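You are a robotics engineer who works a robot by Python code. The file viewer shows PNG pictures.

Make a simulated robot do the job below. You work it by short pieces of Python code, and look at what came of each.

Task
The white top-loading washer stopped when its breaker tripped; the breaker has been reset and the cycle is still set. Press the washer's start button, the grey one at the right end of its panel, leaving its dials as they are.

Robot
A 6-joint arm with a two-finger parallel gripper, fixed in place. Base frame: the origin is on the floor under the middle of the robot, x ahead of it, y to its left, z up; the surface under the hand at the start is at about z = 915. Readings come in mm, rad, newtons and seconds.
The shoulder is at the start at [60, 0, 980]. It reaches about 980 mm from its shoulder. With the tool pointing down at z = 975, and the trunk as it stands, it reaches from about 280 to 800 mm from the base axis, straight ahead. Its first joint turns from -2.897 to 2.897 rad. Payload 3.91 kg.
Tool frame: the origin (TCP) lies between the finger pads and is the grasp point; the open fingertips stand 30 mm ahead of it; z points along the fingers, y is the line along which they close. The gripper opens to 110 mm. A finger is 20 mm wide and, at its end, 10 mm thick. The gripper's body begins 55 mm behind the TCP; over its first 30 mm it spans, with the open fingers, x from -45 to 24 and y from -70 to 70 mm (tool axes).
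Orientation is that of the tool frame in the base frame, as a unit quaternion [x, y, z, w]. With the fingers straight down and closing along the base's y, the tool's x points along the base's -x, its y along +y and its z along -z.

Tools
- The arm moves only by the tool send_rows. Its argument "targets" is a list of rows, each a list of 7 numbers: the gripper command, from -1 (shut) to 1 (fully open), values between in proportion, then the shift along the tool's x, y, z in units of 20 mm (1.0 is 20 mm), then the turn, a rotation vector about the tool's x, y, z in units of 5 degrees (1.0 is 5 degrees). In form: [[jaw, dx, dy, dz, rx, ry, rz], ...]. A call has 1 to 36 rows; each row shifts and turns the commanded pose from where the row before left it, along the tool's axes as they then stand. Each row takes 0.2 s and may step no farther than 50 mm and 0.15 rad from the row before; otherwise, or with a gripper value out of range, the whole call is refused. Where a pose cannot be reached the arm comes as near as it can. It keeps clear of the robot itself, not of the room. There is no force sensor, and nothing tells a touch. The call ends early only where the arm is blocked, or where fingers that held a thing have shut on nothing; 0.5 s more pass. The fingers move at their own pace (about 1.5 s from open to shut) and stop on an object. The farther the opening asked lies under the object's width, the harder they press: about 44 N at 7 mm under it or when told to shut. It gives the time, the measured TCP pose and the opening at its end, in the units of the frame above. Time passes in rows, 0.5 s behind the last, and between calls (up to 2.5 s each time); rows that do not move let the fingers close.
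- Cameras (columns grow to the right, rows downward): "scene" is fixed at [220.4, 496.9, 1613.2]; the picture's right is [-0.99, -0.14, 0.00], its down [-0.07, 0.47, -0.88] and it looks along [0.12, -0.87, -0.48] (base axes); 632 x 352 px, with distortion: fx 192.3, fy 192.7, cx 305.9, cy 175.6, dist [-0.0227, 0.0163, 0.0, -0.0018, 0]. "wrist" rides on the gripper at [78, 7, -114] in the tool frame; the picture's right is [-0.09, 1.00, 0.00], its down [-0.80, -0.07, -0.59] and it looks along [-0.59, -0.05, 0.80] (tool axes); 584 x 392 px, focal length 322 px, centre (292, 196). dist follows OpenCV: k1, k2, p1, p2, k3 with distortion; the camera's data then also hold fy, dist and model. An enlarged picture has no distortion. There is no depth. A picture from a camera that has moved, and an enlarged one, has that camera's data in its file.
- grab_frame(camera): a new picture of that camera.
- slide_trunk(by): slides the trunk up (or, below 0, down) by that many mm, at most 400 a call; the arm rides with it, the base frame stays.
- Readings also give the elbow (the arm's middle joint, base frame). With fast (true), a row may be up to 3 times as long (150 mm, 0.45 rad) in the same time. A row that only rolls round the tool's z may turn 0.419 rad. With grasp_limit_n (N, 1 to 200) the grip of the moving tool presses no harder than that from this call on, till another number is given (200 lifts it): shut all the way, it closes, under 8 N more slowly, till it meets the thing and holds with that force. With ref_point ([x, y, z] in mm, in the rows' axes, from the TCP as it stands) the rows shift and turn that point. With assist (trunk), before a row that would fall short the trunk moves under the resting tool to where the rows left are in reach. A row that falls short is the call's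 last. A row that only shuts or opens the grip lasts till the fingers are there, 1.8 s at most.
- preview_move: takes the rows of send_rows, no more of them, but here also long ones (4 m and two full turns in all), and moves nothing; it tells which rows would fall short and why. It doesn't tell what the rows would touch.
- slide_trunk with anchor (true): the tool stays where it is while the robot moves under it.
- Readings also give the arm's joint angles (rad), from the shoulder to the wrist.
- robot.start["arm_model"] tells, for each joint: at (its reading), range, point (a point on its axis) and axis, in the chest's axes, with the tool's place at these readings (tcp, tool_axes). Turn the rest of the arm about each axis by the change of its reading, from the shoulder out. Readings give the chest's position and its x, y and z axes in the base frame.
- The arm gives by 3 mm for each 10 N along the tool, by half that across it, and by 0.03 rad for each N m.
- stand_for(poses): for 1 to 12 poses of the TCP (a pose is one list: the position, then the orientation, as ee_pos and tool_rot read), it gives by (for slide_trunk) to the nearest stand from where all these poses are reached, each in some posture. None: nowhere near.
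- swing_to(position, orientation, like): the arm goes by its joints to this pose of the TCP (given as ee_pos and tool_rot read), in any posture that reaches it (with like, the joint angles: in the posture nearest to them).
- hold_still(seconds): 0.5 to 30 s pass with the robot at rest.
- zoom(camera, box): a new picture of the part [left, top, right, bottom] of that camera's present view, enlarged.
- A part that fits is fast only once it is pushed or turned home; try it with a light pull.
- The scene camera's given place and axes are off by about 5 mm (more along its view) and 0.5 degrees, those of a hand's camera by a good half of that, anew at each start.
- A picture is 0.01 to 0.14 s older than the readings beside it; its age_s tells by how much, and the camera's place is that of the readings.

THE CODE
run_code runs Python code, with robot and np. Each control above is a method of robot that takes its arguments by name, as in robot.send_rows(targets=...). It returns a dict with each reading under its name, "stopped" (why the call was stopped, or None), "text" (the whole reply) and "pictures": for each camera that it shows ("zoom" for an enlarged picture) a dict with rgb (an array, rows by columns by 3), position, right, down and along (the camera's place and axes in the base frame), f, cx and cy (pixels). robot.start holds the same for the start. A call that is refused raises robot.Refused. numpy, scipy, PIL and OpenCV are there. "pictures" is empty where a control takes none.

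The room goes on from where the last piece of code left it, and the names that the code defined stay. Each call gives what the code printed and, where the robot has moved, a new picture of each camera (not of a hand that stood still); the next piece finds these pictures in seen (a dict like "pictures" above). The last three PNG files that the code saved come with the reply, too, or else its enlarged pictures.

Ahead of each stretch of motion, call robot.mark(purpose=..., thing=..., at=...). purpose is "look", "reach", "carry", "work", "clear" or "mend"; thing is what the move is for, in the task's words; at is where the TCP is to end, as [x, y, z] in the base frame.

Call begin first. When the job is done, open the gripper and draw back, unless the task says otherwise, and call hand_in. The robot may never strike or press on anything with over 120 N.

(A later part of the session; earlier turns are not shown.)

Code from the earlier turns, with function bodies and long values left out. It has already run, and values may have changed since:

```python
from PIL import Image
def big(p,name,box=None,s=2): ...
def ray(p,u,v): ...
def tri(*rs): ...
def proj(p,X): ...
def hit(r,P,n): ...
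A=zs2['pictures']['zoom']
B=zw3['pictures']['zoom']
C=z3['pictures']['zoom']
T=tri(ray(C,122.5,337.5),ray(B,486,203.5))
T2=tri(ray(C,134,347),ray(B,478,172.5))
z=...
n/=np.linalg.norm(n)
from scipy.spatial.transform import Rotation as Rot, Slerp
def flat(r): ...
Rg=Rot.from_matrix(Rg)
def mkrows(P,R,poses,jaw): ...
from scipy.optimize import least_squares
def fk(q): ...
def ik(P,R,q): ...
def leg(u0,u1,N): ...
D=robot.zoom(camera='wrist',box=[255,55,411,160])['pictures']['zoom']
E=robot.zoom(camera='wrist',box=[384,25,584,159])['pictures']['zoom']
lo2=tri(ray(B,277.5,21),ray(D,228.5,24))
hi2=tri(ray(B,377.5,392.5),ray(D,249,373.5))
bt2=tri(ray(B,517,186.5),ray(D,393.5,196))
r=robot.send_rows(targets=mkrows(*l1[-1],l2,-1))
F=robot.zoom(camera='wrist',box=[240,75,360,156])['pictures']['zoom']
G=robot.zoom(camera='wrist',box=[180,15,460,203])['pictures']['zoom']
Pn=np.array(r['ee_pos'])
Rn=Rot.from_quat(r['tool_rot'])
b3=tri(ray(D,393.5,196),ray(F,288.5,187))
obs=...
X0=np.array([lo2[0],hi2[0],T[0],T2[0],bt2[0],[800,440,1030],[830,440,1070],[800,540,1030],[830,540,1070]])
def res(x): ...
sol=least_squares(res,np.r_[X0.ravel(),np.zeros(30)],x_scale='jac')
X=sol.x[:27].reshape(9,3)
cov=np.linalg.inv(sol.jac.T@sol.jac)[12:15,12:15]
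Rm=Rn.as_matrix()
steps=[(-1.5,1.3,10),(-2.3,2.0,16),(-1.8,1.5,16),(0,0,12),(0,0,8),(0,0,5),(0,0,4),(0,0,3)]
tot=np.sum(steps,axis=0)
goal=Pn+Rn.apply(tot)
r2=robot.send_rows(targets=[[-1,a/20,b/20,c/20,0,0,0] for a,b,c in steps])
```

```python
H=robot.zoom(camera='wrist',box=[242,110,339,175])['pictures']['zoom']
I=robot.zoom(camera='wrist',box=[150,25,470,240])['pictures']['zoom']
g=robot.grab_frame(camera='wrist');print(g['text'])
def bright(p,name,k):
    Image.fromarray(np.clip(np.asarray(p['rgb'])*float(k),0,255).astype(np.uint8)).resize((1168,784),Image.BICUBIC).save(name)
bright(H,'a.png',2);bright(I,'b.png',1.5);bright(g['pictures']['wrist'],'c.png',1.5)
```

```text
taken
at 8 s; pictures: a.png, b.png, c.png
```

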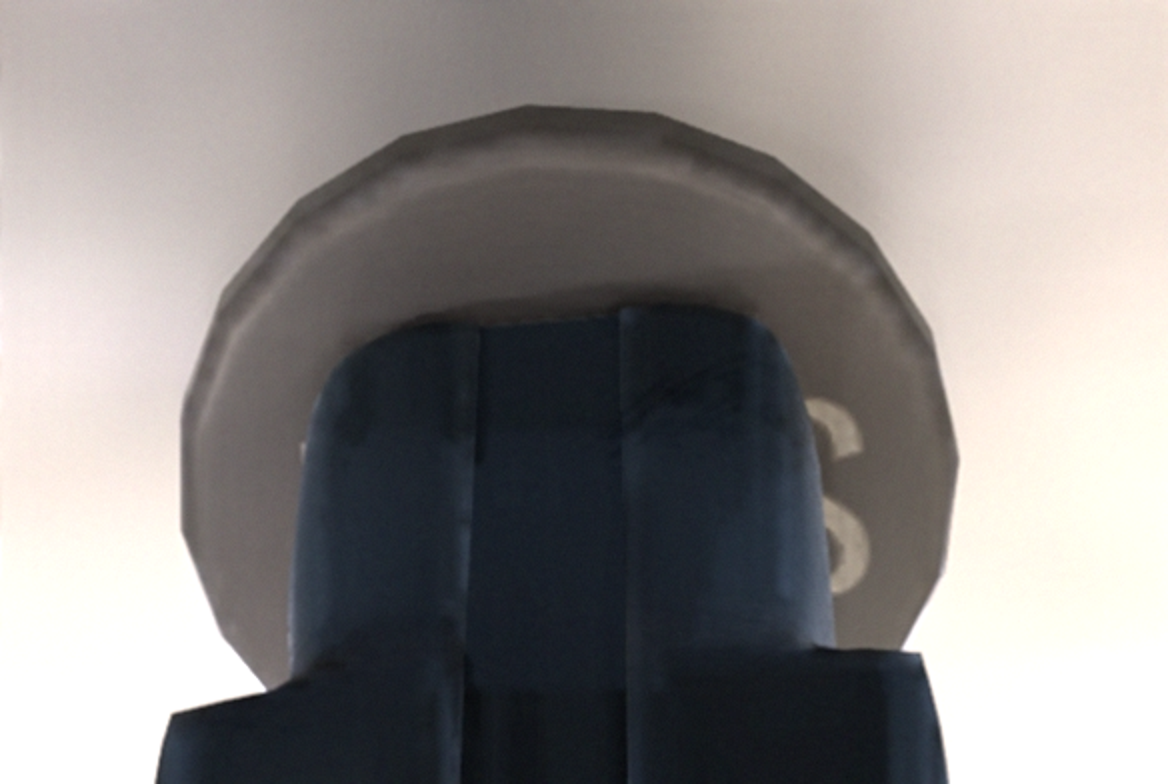

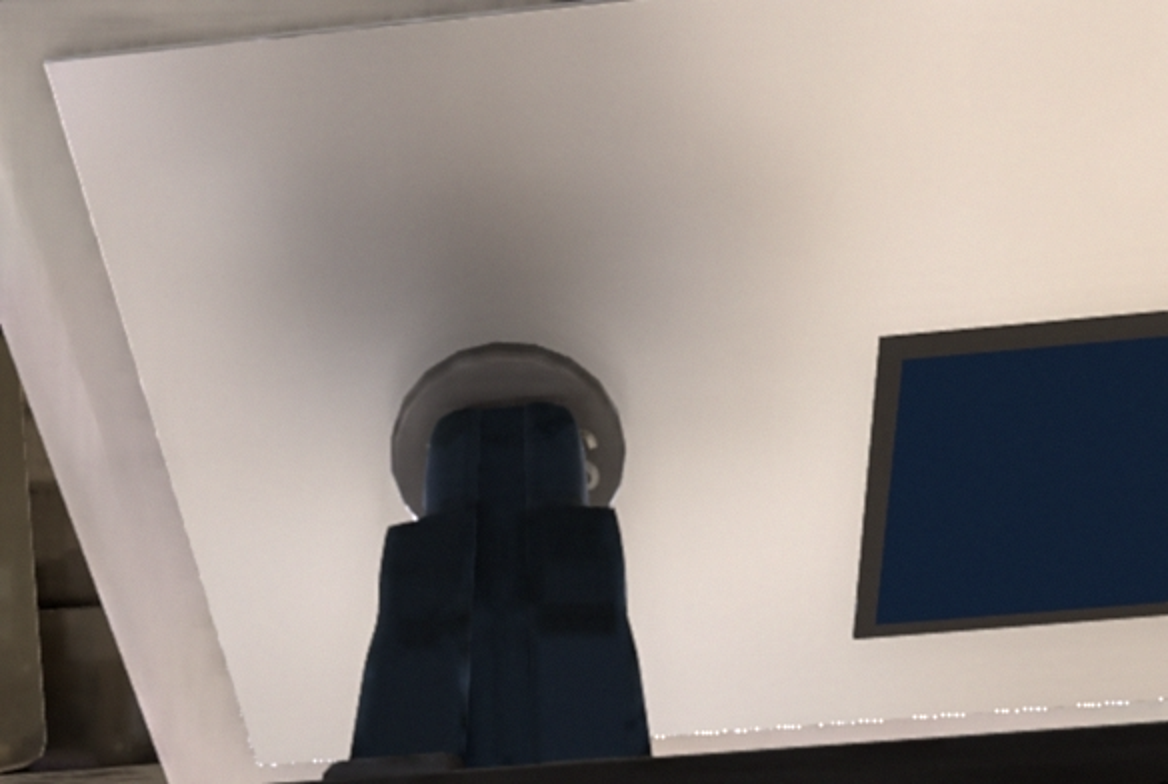

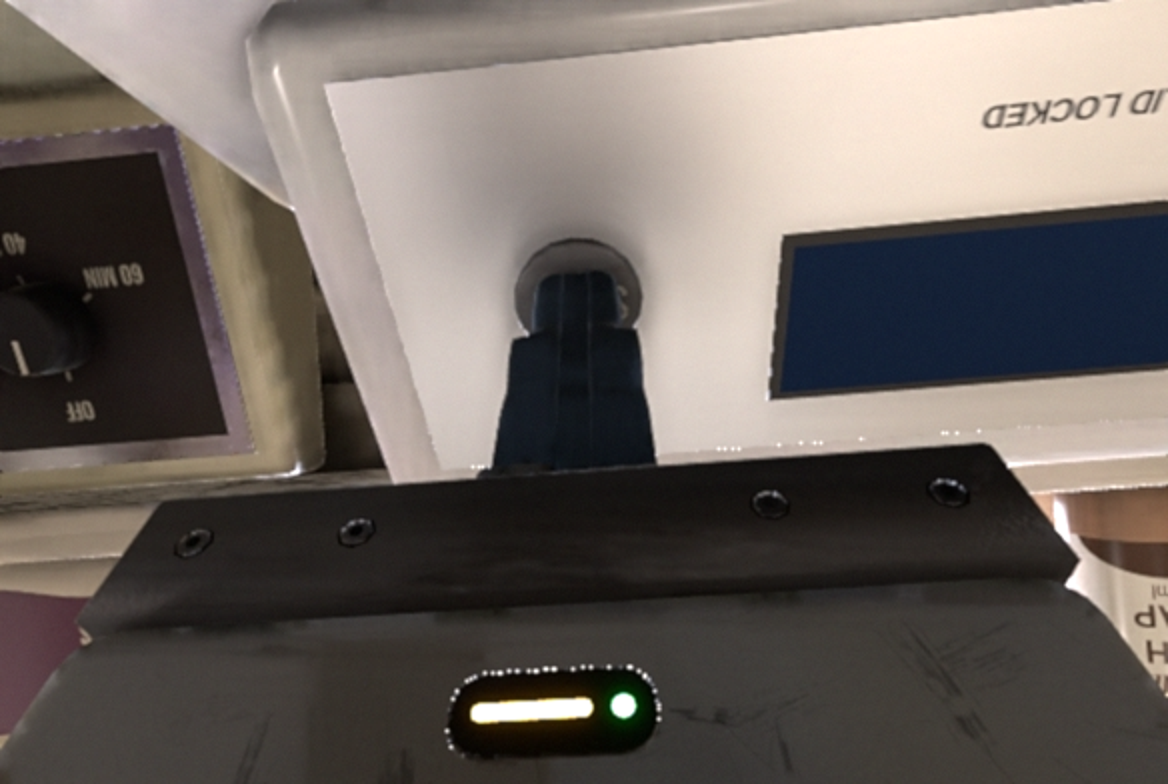

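```python
def refit(obs):
    def f(e):
        o=[]
        for p,i,uv in obs:
            c=np.array([p['right'],p['down'],p['along']])@(X[i]-p['position']);c=Rot.from_rotvec(e[3:]).apply(c-e[:3])
            o+=[p['cx']+p['f']*c[0]/c[2]-uv[0],p['cy']+p['f']*c[1]/c[2]-uv[1]]
        return np.r_[o,(e[:3]-sol.x[33:36])/3,(e[3:]-sol.x[36:39])/0.005]
    s=least_squares(f,np.zeros(6),x_scale='jac');print(s.x,s.fun[:8]);return s.x
def adj(p,e):
    Mx=np.array([p['right'],p['down'],p['along']]);q=dict(p);q['position']=p['position']+Mx.T@e[:3]
    q['right'],q['down'],q['along']=Rot.from_rotvec(e[3:]).as_matrix()@Mx;return q
e3=refit([(G,0,(64,27)),(G,1,(133,348)),(G,5,(404.5,145)),(G,6,(397,285))])
e4=refit([(I,0,(22.5,31.5)),(I,1,(128.5,383.5)),(I,5,(440,169)),(I,6,(426.5,319.5))])
for a,b in [((376,169),(432,226)),((206,164.5),(150,221.5))]:
    P=hit(ray(adj(F,e3),*a),X[4],n);x,er=tri((P,n),ray(adj(H,e4),*b));print('sunk',(P-x)@n,er)
x,er=tri(ray(adj(F,e3),276,55),ray(adj(H,e4),264,52));print('base of button below face',(X[4]-x)@n,er)
```

```text
[-1.822 -0.308 -2.94   0.001 -0.003 -0.006] [-0.281  0.062  0.05  -0.597  0.124  0.253  0.117  0.177]
[-0.185 -0.528 -2.911 -0.001 -0.006 -0.006] [-0.421  0.245  0.12  -1.066  0.213  0.25   0.224  0.324]
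sunk 4.453798694276399 [0.05, 0.05]
sunk 4.174225114033162 [0.03, 0.03]
base of button below face 14.601380630241303 [0.11, 0.11]
at 8 s; pictures: none, as the robot has not moved
```

```python
robot.mark(purpose='work',thing="washer's start button",at=[float(v) for v in goal-3*n])
r3=robot.send_rows(targets=[[-1,0,0,0.15,0,0,0]]);print(r3['text'])
print(Rn.inv().apply(np.array(r3['ee_pos'])-Pn))
H2=robot.zoom(camera='wrist',box=[242,110,339,175])['pictures']['zoom']
I2=robot.zoom(camera='wrist',box=[150,25,470,240])['pictures']['zoom']
bright(H2,'a.png',2);bright(I2,'b.png',1.5)
```

```text
time_s: 8.7
ee_pos: [791.4, 399.4, 1080.2]
tool_rot: [0.002, 0.896, 0.0, 0.443]
grip_width: 0.0
joint angles: [-0.611, 0.846, 0.0, 0.869, -0.731, 0.752, 0.988]
elbow: [323.6, 184.1, 1216.9]
joints allow a turn about the tool's z of: [1.92, -3.84]
trunk travel left (down, up): [-405.0, 205.0]
chest position: [-1.9, 0.1, 984.4]
chest axes: [[1.0, 0.0001, 0.0017], [-0.0001, 1.0, 0.0001], [-0.0017, -0.0001, 1.0]]
[-5.475  6.341 68.53 ]
at 9 s; pictures: scene, wrist, a.png, b.png
```

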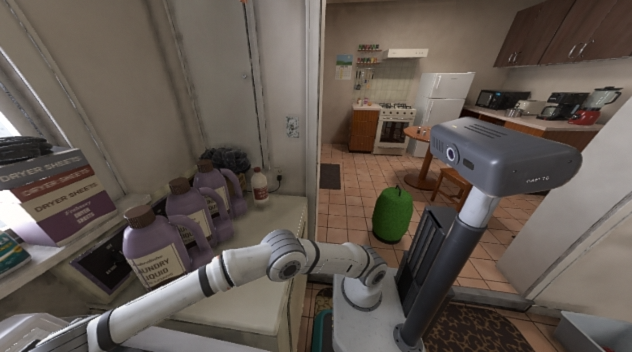

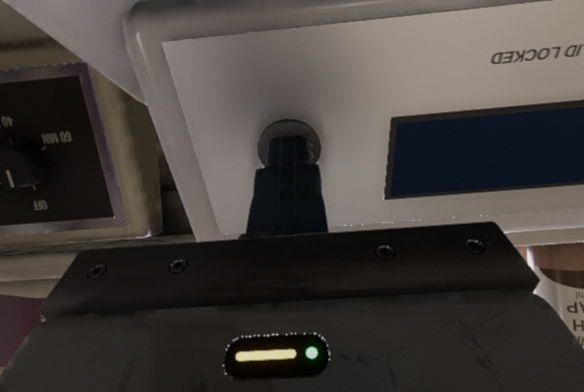

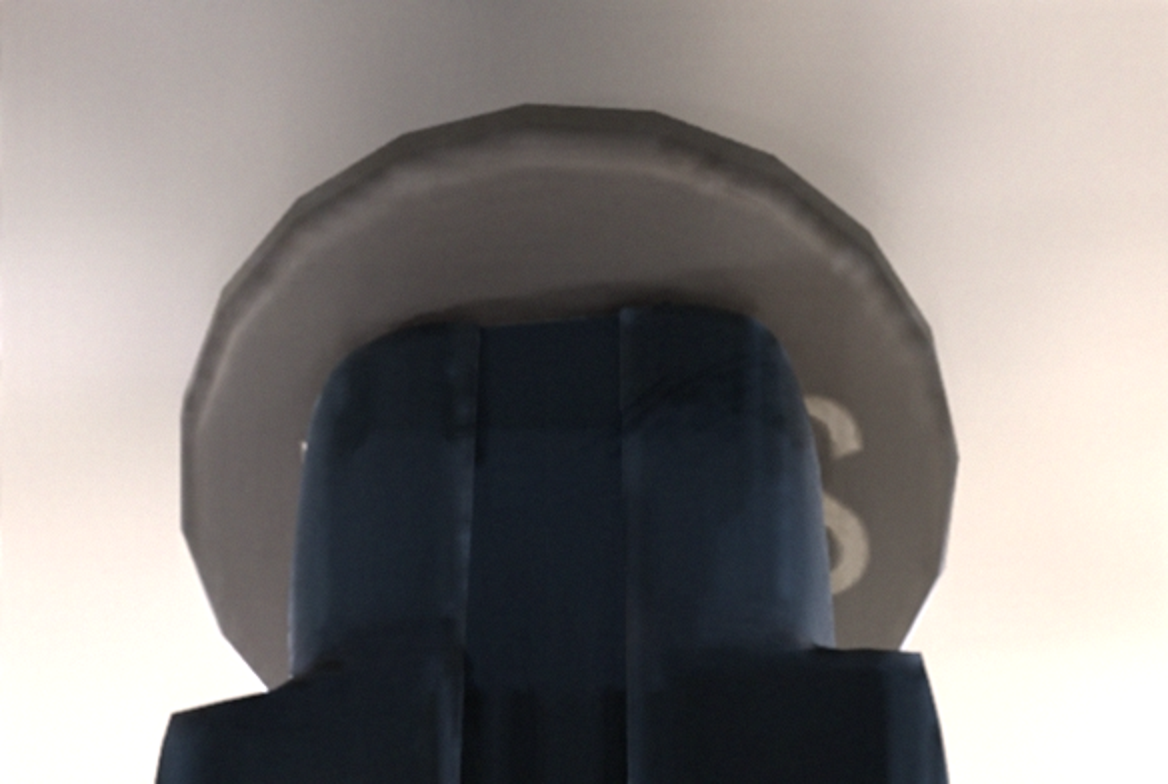

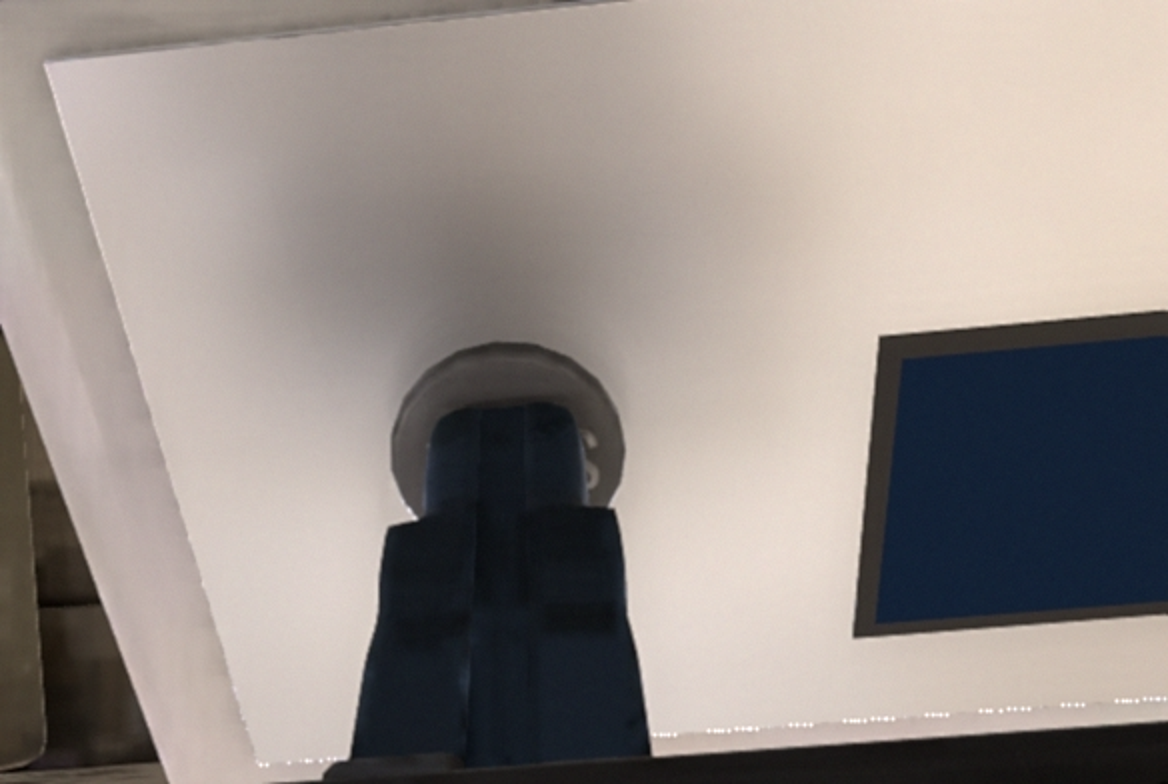

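```python
back=[(-1,12),(-1,22),(1,30),(1,32),(1,30),(1,22),(1,12)]
rows=[[j,0,0,-d/20,0,0,0] for j,d in back]
pv=robot.preview_move(targets=rows)['text'];print(pv)
assert 'every row' in pv
robot.mark(purpose='clear',thing="washer's start button",at=[float(v) for v in goal+157*n])
r4=robot.send_rows(targets=rows);print(r4['text'])
J=robot.zoom(camera='wrist',box=[240,0,584,200])
```

```text
every row is in reach
time_s: 10.6
ee_pos: [668.8, 400.5, 1173.3]
tool_rot: [0.0, 0.897, 0.001, 0.442]
grip_width: 108.1
joint angles: [-0.731, 0.506, 0.0, 1.208, -0.794, 0.833, 1.1]
elbow: [229.7, 150.6, 1311.9]
joints allow a turn about the tool's z of: [1.92, -4.014]
trunk travel left (down, up): [-405.0, 205.0]
chest position: [1.1, 0.2, 983.0]
chest axes: [[1.0, 0.0, -0.0009], [0.0, 1.0, -0.0006], [0.0009, 0.0006, 1.0]]
at 11 s; pictures: scene, wrist, 035_zoom.png
```

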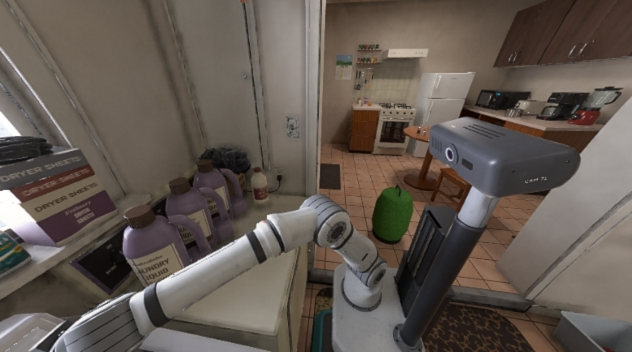

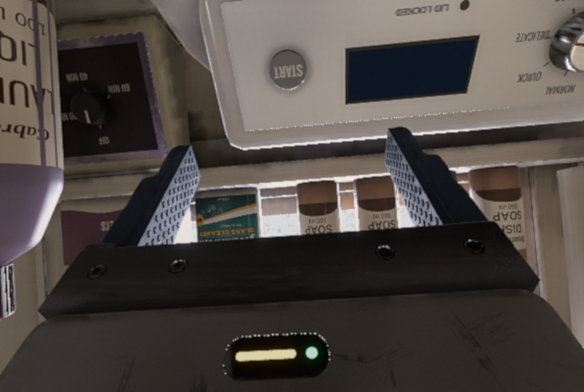

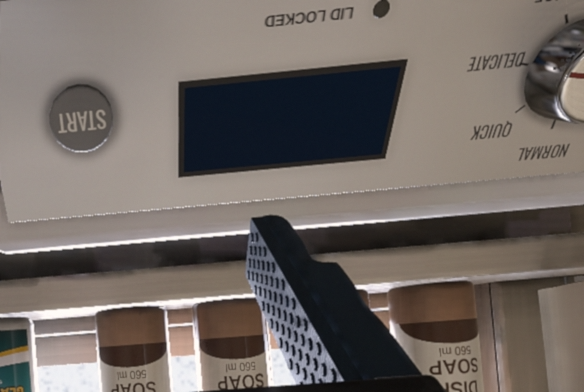

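```python
print(robot.hold_still(seconds=3)['text'])
K=robot.zoom(camera='wrist',box=[205,0,505,201])['pictures']['zoom']
K2=robot.zoom(camera='wrist',box=[240,38,337,103])['pictures']['zoom']
big(K,'a.png');big(K2,'b.png')
S=robot.zoom(camera='scene',box=[0,120,320,352])['pictures']['zoom']
Image.fromarray(np.vstack([z['pictures']['zoom']['rgb'][:0,:0].reshape(0,632,3),robot.start['pictures']['scene']['rgb'],robot.grab_frame(camera='scene')['pictures']['scene']['rgb']]).astype(np.uint8)).save('c.png')
```

```text
time_s: 13.6
ee_pos: [669.3, 400.2, 1173.1]
tool_rot: [0.0, 0.897, 0.001, 0.442]
grip_width: 110.0
joint angles: [-0.73, 0.506, 0.0, 1.206, -0.792, 0.833, 1.1]
elbow: [228.6, 151.0, 1312.0]
trunk travel left (down, up): [-405.0, 205.0]
chest position: [1.2, 0.2, 983.0]
chest axes: [[1.0, 0.0, -0.0009], [0.0, 1.0, -0.0005], [0.0009, 0.0005, 1.0]]
Traceback (most recent call last):
  File "code17", line 6, in <module>
    Image.fromarray(np.vstack([z['pictures']['zoom']['rgb'][:0,:0].reshape(0,632,3),robot.start['pictures']['scene']['rgb'],robot.grab_frame(camera='scene')['pictures']['scene']['rgb']]).astype(np.uint8)).save('c.png')
                               ~^^^^^^^^^^^^
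IndexError: invalid index to scalar variable.
at 14 s; pictures: scene, wrist, a.png, b.png
```

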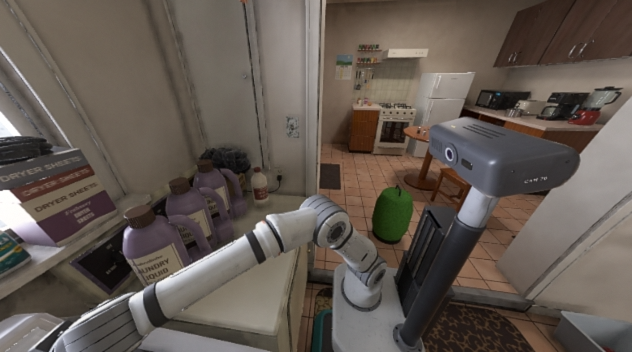

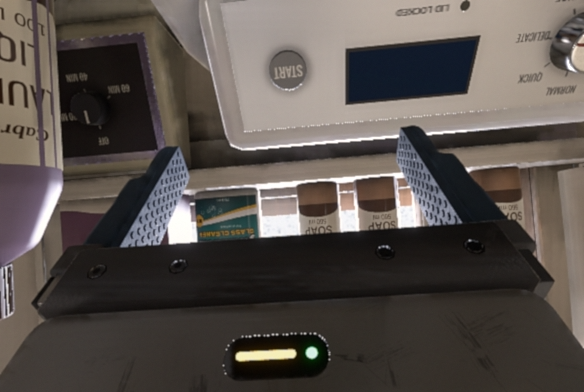

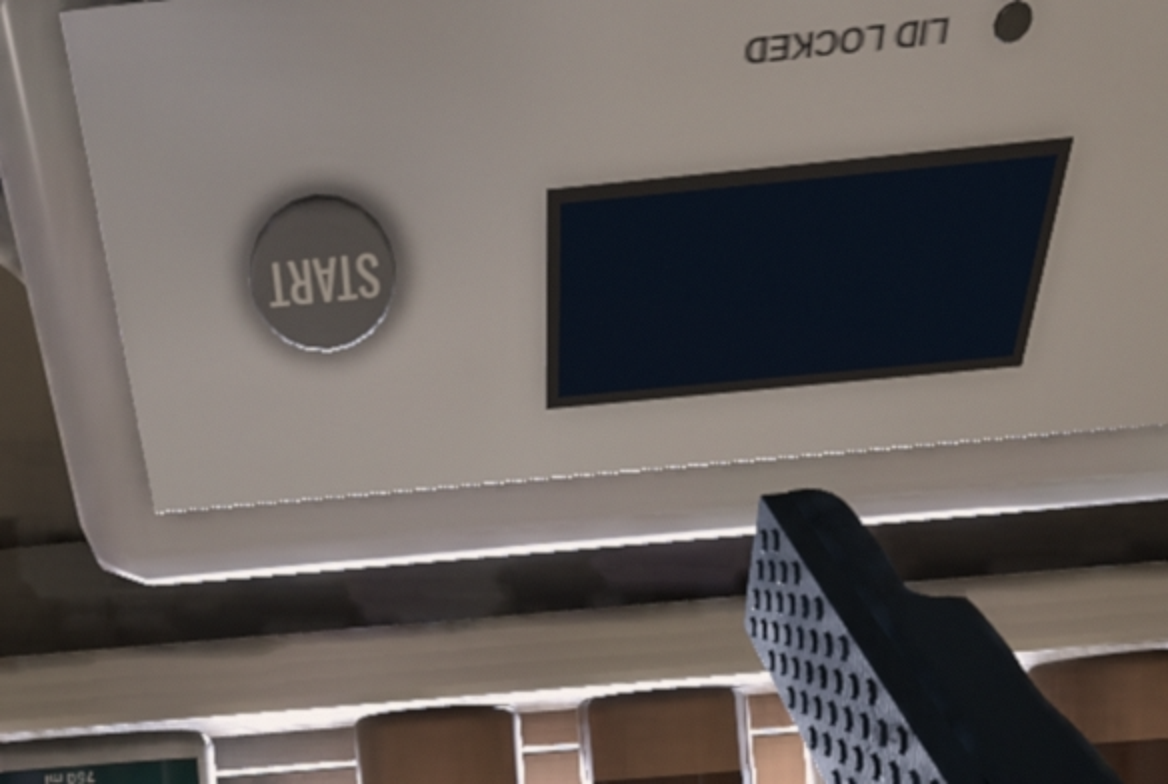

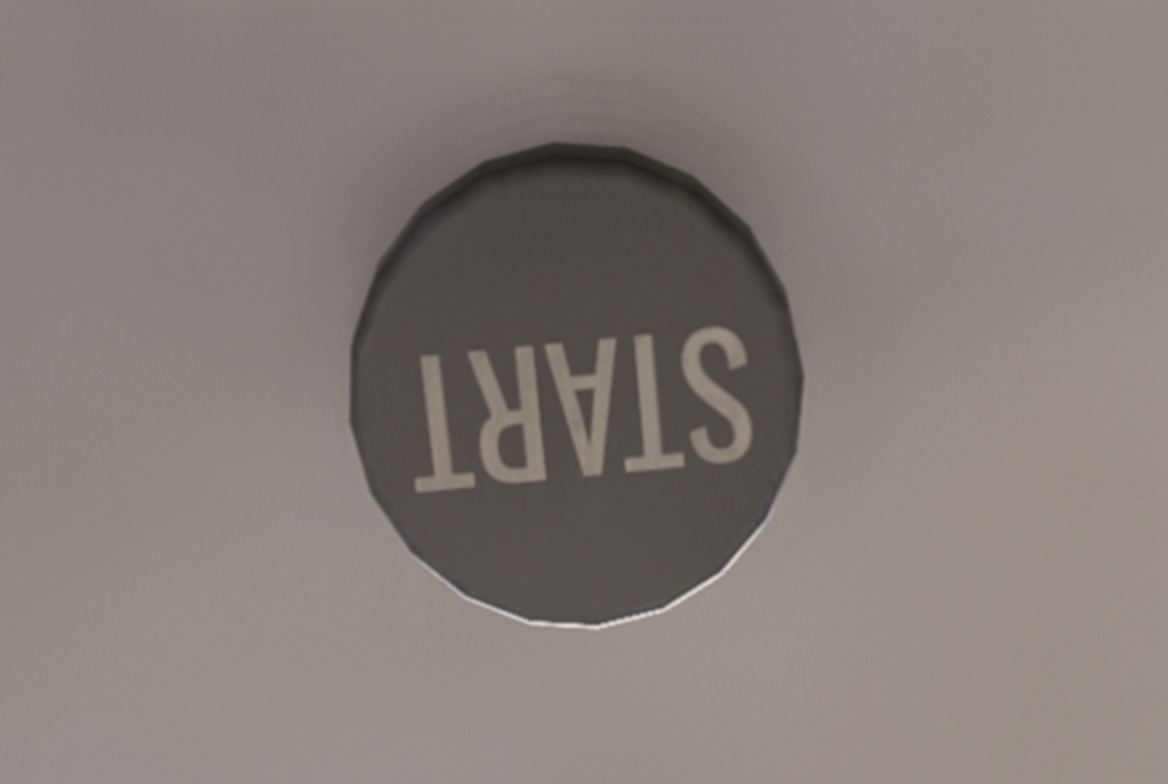

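```python
e5=refit([(K,0,(30,7)),(K,1,(78,257.5)),(K,5,(274,95)),(K,6,(273,204.5))])
Pp=X[0]
views={'before':(adj(F,e3),[(552,110),(630,114)],[(752,338),(412,329)]),
'pressed':(adj(H,e4),[(528,104),(658,113)],[(864,452),(300,443)]),
'after':(adj(K2,e5),[(554,143),(628,147)],[(747,365),(420,355)])}
out={}
for k,(p,base,let) in views.items():
    b=np.mean([hit(ray(p,u/2,v/2),Pp,n) for u,v in base],axis=0)
    l=np.mean([hit(ray(p,u/2,v/2),Pp,n) for u,v in let],axis=0)
    d=Rg.inv().apply(l-p['position']);out[k]=(-Rg.inv().apply(l-b)[0],-d[0]/d[2]);print(k,b,out[k])
for Rr in (16.5,17,17.5):print(Rr,{k:round((a-Rr)/t,1) for k,(a,t) in out.items()})
Image.fromarray(np.vstack([robot.start['pictures']['scene']['rgb'],seen['scene']['rgb']]).astype(np.uint8)).save('c.png')
```

```text
[-0.89  -0.458 -3.259  0.002 -0.003 -0.006] [-0.075 -0.105 -0.022 -0.564 -0.265  0.077  0.389  0.544]
before [ 810.769  400.638 1045.955] (np.float64(15.994617632408627), np.float64(0.390425924927484))
pressed [ 810.371  400.624 1045.433] (np.float64(15.51479841693743), np.float64(0.5220062272603159))
after [ 810.426  400.53  1045.505] (np.float64(14.939243322086156), np.float64(0.2590148537368851))
16.5 {'before': np.float64(-1.3), 'pressed': np.float64(-1.9), 'after': np.float64(-6.0)}
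17 {'before': np.float64(-2.6), 'pressed': np.float64(-2.8), 'after': np.float64(-8.0)}
17.5 {'before': np.float64(-3.9), 'pressed': np.float64(-3.8), 'after': np.float64(-9.9)}
at 14 s; pictures: c.png
```

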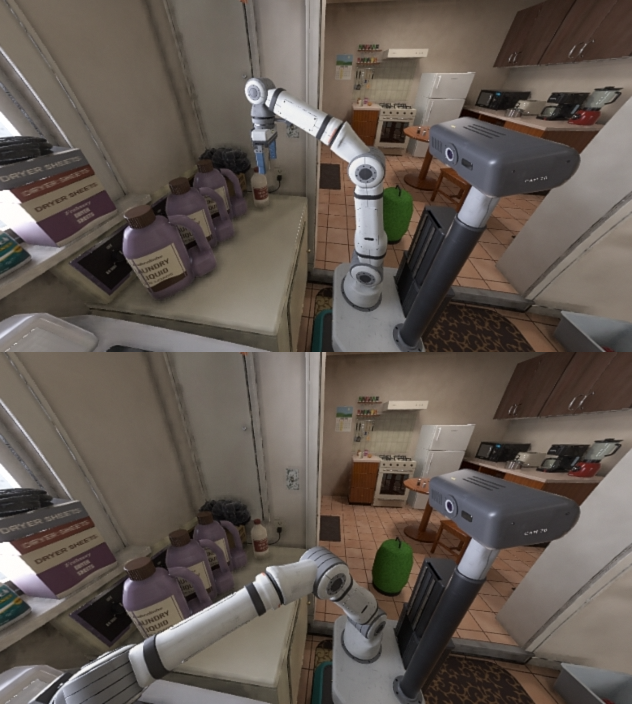

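Request:
hand_in()

```text
Handed in.
```

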